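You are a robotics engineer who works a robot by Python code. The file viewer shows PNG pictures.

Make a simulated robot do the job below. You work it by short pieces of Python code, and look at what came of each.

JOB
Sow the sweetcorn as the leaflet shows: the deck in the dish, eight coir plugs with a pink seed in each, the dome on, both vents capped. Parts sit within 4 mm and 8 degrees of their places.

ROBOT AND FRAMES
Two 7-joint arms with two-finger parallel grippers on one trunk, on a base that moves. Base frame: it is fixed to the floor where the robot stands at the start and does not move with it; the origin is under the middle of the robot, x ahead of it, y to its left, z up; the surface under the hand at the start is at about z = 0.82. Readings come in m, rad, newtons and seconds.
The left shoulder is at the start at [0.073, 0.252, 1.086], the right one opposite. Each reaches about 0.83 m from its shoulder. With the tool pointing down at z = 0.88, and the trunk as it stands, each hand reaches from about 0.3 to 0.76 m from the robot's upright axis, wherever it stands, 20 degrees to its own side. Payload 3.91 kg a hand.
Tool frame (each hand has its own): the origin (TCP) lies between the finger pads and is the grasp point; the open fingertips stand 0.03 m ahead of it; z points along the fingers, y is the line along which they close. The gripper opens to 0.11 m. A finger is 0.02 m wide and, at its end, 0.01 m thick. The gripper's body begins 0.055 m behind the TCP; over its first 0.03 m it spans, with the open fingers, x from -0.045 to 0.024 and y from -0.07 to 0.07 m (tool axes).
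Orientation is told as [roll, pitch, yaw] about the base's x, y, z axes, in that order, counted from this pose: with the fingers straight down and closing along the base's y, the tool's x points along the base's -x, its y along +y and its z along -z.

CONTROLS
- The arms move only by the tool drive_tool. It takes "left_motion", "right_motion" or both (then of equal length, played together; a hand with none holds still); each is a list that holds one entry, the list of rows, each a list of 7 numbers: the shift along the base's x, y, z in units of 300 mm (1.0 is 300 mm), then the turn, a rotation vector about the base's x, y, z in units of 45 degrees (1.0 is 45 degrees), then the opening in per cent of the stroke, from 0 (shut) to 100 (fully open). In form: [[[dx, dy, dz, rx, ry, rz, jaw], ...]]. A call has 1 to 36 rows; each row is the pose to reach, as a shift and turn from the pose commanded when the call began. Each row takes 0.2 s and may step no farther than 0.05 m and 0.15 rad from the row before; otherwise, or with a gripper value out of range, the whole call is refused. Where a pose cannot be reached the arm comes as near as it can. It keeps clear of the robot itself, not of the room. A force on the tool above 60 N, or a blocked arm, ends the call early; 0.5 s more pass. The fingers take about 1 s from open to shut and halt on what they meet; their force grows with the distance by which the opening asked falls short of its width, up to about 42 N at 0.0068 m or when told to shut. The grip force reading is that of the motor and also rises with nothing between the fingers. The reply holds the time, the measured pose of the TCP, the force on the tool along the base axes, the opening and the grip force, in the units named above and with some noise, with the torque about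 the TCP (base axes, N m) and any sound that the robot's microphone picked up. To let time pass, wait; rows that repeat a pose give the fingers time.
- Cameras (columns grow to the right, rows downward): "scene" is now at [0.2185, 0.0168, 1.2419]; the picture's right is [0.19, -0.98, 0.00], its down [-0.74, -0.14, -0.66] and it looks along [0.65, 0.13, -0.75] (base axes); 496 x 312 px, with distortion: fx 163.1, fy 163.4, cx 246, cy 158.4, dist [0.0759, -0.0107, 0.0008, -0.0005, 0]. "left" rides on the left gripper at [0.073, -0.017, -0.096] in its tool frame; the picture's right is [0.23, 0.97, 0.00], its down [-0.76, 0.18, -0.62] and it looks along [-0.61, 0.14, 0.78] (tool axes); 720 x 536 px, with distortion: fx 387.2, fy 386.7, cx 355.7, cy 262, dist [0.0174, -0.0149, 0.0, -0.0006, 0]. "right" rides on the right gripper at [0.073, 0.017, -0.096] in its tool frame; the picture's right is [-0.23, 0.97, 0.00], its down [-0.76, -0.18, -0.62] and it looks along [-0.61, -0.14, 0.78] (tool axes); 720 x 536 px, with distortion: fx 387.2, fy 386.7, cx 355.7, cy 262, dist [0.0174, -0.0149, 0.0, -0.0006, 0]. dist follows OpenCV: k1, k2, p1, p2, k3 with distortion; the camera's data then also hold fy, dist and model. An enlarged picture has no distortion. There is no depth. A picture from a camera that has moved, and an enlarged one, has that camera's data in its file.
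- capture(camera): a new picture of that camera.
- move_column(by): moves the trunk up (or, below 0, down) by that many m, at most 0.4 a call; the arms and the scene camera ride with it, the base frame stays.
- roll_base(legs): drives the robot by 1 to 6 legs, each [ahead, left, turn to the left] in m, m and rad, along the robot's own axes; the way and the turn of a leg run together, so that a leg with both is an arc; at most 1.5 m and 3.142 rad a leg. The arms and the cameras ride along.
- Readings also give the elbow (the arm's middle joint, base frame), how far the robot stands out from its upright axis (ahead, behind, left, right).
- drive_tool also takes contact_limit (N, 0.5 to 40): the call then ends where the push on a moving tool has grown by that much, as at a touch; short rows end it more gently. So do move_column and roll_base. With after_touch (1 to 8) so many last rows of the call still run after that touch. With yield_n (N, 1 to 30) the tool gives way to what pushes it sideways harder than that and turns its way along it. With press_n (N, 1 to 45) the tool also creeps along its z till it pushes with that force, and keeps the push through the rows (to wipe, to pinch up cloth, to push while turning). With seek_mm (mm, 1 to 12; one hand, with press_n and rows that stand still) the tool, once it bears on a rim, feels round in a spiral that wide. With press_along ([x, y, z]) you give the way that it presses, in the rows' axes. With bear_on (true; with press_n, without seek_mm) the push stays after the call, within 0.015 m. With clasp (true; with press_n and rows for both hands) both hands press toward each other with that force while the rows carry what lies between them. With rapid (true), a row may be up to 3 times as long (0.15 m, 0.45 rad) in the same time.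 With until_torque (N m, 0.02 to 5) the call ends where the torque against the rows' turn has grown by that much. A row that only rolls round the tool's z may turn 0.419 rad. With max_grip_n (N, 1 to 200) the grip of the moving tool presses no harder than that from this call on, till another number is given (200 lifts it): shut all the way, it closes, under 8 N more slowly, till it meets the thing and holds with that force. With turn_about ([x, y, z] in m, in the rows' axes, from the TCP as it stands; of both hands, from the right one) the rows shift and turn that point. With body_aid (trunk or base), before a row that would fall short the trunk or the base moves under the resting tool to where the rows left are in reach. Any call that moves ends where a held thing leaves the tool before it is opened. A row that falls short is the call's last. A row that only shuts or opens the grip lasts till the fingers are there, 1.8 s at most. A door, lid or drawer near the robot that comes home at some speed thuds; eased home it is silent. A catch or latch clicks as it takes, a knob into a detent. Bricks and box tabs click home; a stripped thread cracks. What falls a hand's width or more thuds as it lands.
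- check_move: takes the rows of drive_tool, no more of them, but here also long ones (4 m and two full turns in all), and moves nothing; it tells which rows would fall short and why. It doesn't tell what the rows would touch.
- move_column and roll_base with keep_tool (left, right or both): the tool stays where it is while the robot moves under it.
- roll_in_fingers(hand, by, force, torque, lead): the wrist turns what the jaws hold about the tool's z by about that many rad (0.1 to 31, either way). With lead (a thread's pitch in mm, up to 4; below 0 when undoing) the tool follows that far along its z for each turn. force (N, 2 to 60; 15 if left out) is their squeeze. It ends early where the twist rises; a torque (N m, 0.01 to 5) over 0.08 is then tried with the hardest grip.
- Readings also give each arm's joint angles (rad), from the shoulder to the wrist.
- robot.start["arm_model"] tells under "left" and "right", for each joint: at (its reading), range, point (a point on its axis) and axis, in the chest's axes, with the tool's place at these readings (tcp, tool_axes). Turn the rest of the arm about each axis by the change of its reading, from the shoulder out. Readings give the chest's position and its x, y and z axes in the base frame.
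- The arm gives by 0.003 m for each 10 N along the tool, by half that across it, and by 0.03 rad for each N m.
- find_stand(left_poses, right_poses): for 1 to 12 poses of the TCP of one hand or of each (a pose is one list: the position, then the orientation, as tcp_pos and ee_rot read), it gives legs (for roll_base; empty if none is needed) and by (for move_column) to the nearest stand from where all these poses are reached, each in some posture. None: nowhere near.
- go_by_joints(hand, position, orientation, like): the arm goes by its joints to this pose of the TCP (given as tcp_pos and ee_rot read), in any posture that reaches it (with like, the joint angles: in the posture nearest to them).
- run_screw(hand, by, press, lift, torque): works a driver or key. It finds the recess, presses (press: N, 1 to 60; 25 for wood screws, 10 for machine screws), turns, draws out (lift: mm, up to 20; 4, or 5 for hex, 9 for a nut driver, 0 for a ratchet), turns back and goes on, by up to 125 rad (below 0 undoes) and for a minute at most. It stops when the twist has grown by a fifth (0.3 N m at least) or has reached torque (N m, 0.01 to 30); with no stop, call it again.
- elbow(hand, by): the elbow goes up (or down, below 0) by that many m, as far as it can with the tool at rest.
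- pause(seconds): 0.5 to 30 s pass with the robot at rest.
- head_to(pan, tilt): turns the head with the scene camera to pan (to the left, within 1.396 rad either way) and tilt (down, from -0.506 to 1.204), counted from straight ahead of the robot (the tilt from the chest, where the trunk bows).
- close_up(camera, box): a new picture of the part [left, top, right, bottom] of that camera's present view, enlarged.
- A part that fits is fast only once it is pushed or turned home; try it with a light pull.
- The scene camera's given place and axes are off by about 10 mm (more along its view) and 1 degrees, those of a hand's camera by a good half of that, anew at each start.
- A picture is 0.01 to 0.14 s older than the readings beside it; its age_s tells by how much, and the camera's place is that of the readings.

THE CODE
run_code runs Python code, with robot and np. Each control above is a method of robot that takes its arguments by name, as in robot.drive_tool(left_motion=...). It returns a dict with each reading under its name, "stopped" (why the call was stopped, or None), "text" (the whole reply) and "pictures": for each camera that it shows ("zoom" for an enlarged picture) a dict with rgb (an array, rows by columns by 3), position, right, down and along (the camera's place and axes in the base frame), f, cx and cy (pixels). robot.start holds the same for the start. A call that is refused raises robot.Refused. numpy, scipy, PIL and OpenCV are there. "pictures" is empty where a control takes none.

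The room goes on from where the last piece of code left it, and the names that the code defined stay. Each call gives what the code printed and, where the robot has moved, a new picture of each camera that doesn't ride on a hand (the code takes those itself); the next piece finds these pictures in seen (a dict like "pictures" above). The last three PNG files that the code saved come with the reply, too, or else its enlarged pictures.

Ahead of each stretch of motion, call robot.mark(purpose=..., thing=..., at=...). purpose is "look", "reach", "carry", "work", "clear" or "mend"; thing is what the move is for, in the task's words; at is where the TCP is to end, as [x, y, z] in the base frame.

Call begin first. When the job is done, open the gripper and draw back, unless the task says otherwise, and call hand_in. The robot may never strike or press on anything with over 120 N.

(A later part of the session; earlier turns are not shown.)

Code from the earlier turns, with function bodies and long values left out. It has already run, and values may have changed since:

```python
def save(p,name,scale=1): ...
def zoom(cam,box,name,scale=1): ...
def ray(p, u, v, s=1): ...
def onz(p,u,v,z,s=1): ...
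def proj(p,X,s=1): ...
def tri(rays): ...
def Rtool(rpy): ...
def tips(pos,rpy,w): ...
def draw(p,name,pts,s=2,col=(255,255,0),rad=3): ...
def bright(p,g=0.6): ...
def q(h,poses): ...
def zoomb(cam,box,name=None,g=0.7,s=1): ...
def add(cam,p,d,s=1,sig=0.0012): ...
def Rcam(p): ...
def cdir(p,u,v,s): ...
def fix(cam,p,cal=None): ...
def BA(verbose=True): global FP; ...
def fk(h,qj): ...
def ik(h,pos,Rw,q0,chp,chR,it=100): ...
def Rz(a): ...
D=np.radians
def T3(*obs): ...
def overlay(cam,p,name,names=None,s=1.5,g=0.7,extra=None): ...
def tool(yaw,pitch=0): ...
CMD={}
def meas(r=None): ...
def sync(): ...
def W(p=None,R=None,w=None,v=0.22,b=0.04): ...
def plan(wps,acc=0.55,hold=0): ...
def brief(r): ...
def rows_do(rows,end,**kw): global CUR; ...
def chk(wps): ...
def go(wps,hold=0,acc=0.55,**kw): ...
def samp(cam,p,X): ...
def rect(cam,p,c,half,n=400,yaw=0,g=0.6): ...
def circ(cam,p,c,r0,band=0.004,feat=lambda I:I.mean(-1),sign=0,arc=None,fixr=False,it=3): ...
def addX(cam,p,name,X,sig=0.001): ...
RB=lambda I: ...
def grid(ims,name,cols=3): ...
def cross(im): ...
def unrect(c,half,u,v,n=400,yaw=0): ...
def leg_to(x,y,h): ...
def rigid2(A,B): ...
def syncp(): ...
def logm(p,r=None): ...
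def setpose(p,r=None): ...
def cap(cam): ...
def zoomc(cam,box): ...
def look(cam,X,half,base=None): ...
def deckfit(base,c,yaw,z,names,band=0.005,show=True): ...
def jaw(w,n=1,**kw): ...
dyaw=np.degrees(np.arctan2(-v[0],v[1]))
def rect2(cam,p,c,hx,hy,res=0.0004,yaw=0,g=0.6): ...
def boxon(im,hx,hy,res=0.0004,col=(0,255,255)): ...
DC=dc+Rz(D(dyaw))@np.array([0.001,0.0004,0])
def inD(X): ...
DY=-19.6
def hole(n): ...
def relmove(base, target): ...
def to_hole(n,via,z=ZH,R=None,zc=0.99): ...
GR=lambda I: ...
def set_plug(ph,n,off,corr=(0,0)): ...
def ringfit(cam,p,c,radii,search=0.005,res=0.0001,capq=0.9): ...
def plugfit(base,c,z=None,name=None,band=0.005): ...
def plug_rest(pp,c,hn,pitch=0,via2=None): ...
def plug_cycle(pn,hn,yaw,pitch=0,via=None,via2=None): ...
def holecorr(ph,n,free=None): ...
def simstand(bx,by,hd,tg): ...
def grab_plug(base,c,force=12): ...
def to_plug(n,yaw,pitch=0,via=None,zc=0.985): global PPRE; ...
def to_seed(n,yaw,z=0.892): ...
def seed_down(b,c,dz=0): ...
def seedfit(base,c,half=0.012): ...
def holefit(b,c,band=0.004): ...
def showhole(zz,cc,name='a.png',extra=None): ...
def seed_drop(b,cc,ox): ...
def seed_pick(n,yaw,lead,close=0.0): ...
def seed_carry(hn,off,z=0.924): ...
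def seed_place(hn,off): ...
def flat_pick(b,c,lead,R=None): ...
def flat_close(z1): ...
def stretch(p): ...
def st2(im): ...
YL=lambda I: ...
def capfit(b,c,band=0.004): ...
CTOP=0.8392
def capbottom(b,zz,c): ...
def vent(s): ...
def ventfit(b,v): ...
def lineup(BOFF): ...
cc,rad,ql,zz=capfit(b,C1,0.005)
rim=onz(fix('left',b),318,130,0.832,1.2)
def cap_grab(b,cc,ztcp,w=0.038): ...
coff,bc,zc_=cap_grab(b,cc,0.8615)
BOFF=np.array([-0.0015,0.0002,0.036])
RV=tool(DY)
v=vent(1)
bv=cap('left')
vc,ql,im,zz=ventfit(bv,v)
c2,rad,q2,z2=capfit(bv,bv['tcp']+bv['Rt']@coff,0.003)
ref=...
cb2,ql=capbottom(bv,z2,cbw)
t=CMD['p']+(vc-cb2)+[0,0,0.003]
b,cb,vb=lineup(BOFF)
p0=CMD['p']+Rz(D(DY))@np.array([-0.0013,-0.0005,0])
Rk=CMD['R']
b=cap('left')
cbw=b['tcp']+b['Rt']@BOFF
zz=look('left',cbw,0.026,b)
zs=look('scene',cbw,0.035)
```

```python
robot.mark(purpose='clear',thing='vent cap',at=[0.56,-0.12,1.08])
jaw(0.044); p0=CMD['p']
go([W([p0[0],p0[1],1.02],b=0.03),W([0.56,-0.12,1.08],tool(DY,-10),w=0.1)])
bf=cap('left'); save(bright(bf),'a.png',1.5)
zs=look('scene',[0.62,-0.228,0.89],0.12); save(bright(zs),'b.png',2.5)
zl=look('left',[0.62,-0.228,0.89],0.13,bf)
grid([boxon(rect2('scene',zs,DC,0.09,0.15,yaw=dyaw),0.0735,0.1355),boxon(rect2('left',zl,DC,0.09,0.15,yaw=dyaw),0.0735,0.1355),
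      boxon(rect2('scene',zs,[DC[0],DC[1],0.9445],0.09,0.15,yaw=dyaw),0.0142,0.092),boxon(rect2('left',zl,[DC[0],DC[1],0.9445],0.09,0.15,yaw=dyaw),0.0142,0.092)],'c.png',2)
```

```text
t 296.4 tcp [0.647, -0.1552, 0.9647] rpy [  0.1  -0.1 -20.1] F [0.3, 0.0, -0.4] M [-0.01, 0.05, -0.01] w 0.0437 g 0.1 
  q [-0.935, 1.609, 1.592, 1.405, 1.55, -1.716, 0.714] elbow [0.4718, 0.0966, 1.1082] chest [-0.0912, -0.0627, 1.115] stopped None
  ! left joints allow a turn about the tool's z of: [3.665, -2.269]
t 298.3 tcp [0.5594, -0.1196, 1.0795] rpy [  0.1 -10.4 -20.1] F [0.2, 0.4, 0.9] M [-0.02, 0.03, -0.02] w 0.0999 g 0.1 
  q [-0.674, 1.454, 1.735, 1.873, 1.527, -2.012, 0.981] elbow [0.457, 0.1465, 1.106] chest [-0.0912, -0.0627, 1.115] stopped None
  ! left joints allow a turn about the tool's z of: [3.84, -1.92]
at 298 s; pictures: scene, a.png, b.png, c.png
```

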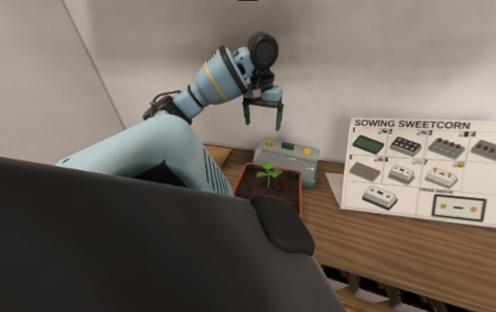

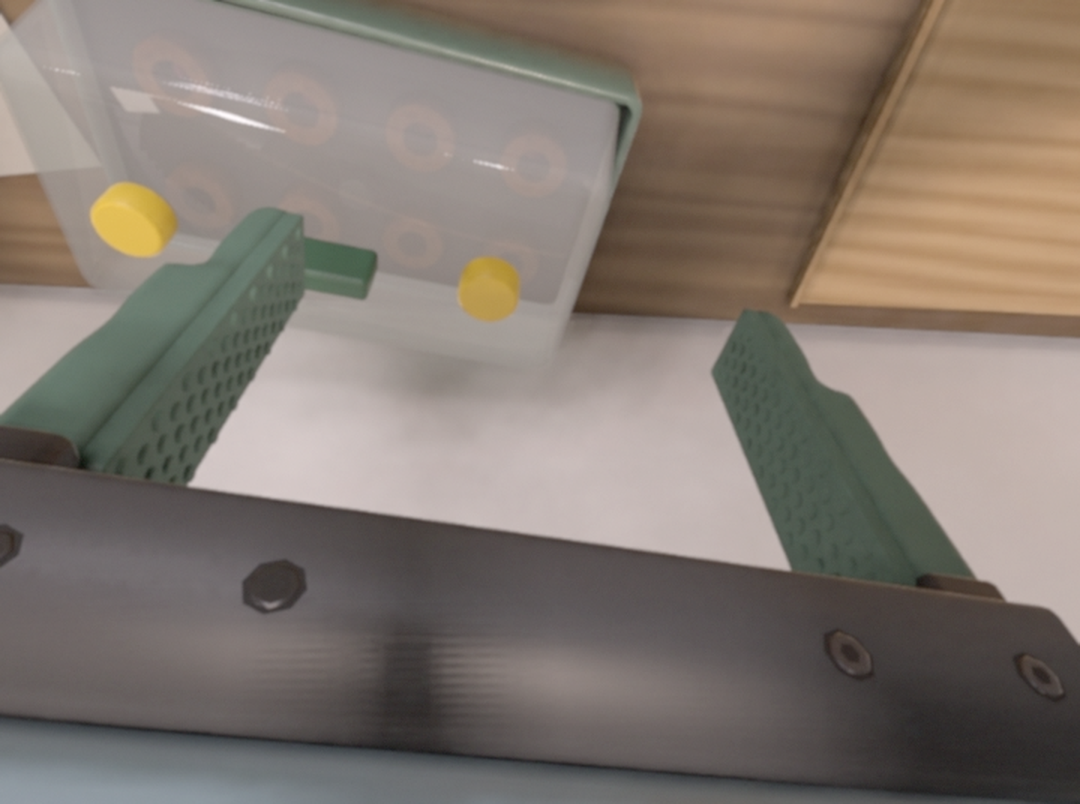

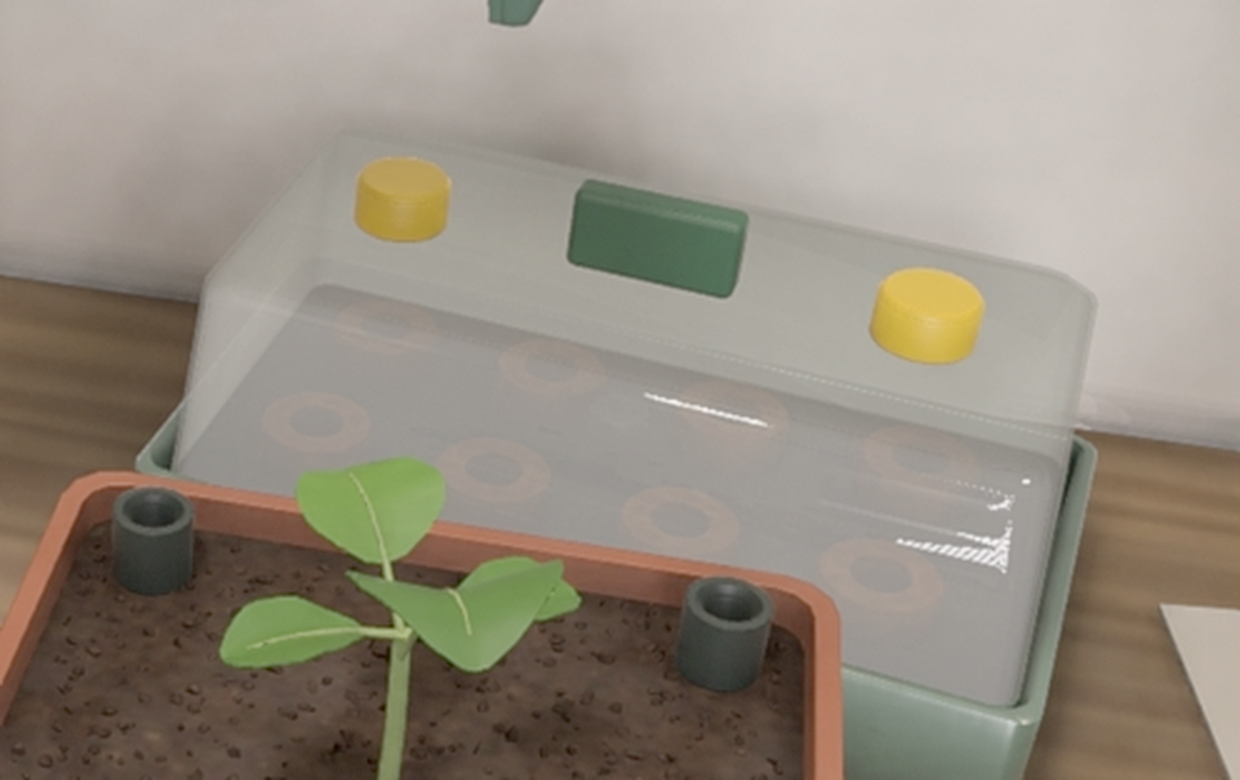

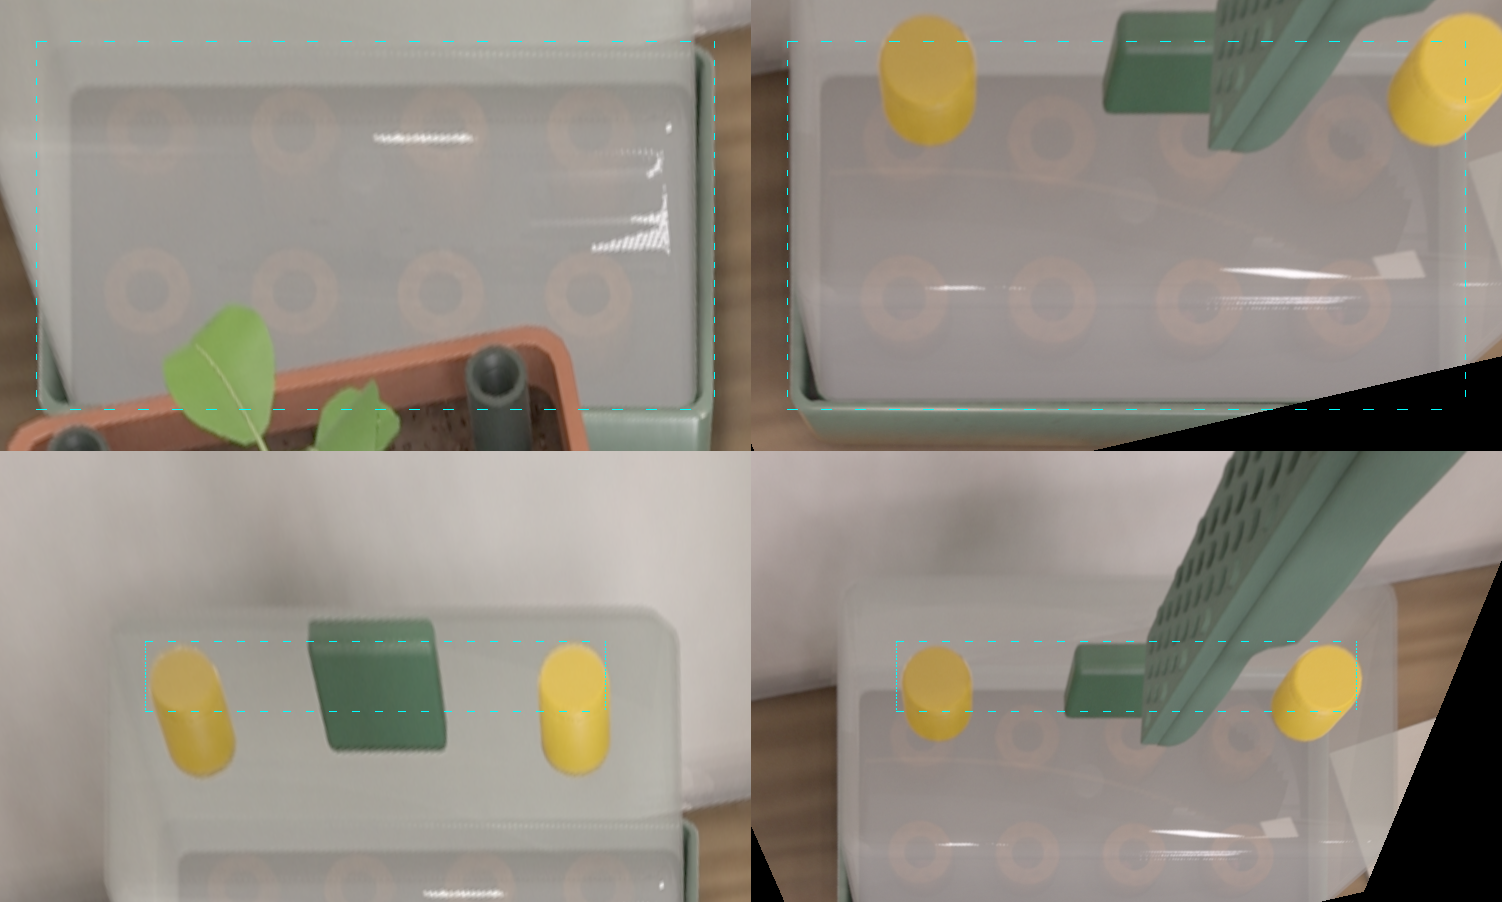

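Request:
hand_in()

```text
Handed in.
```

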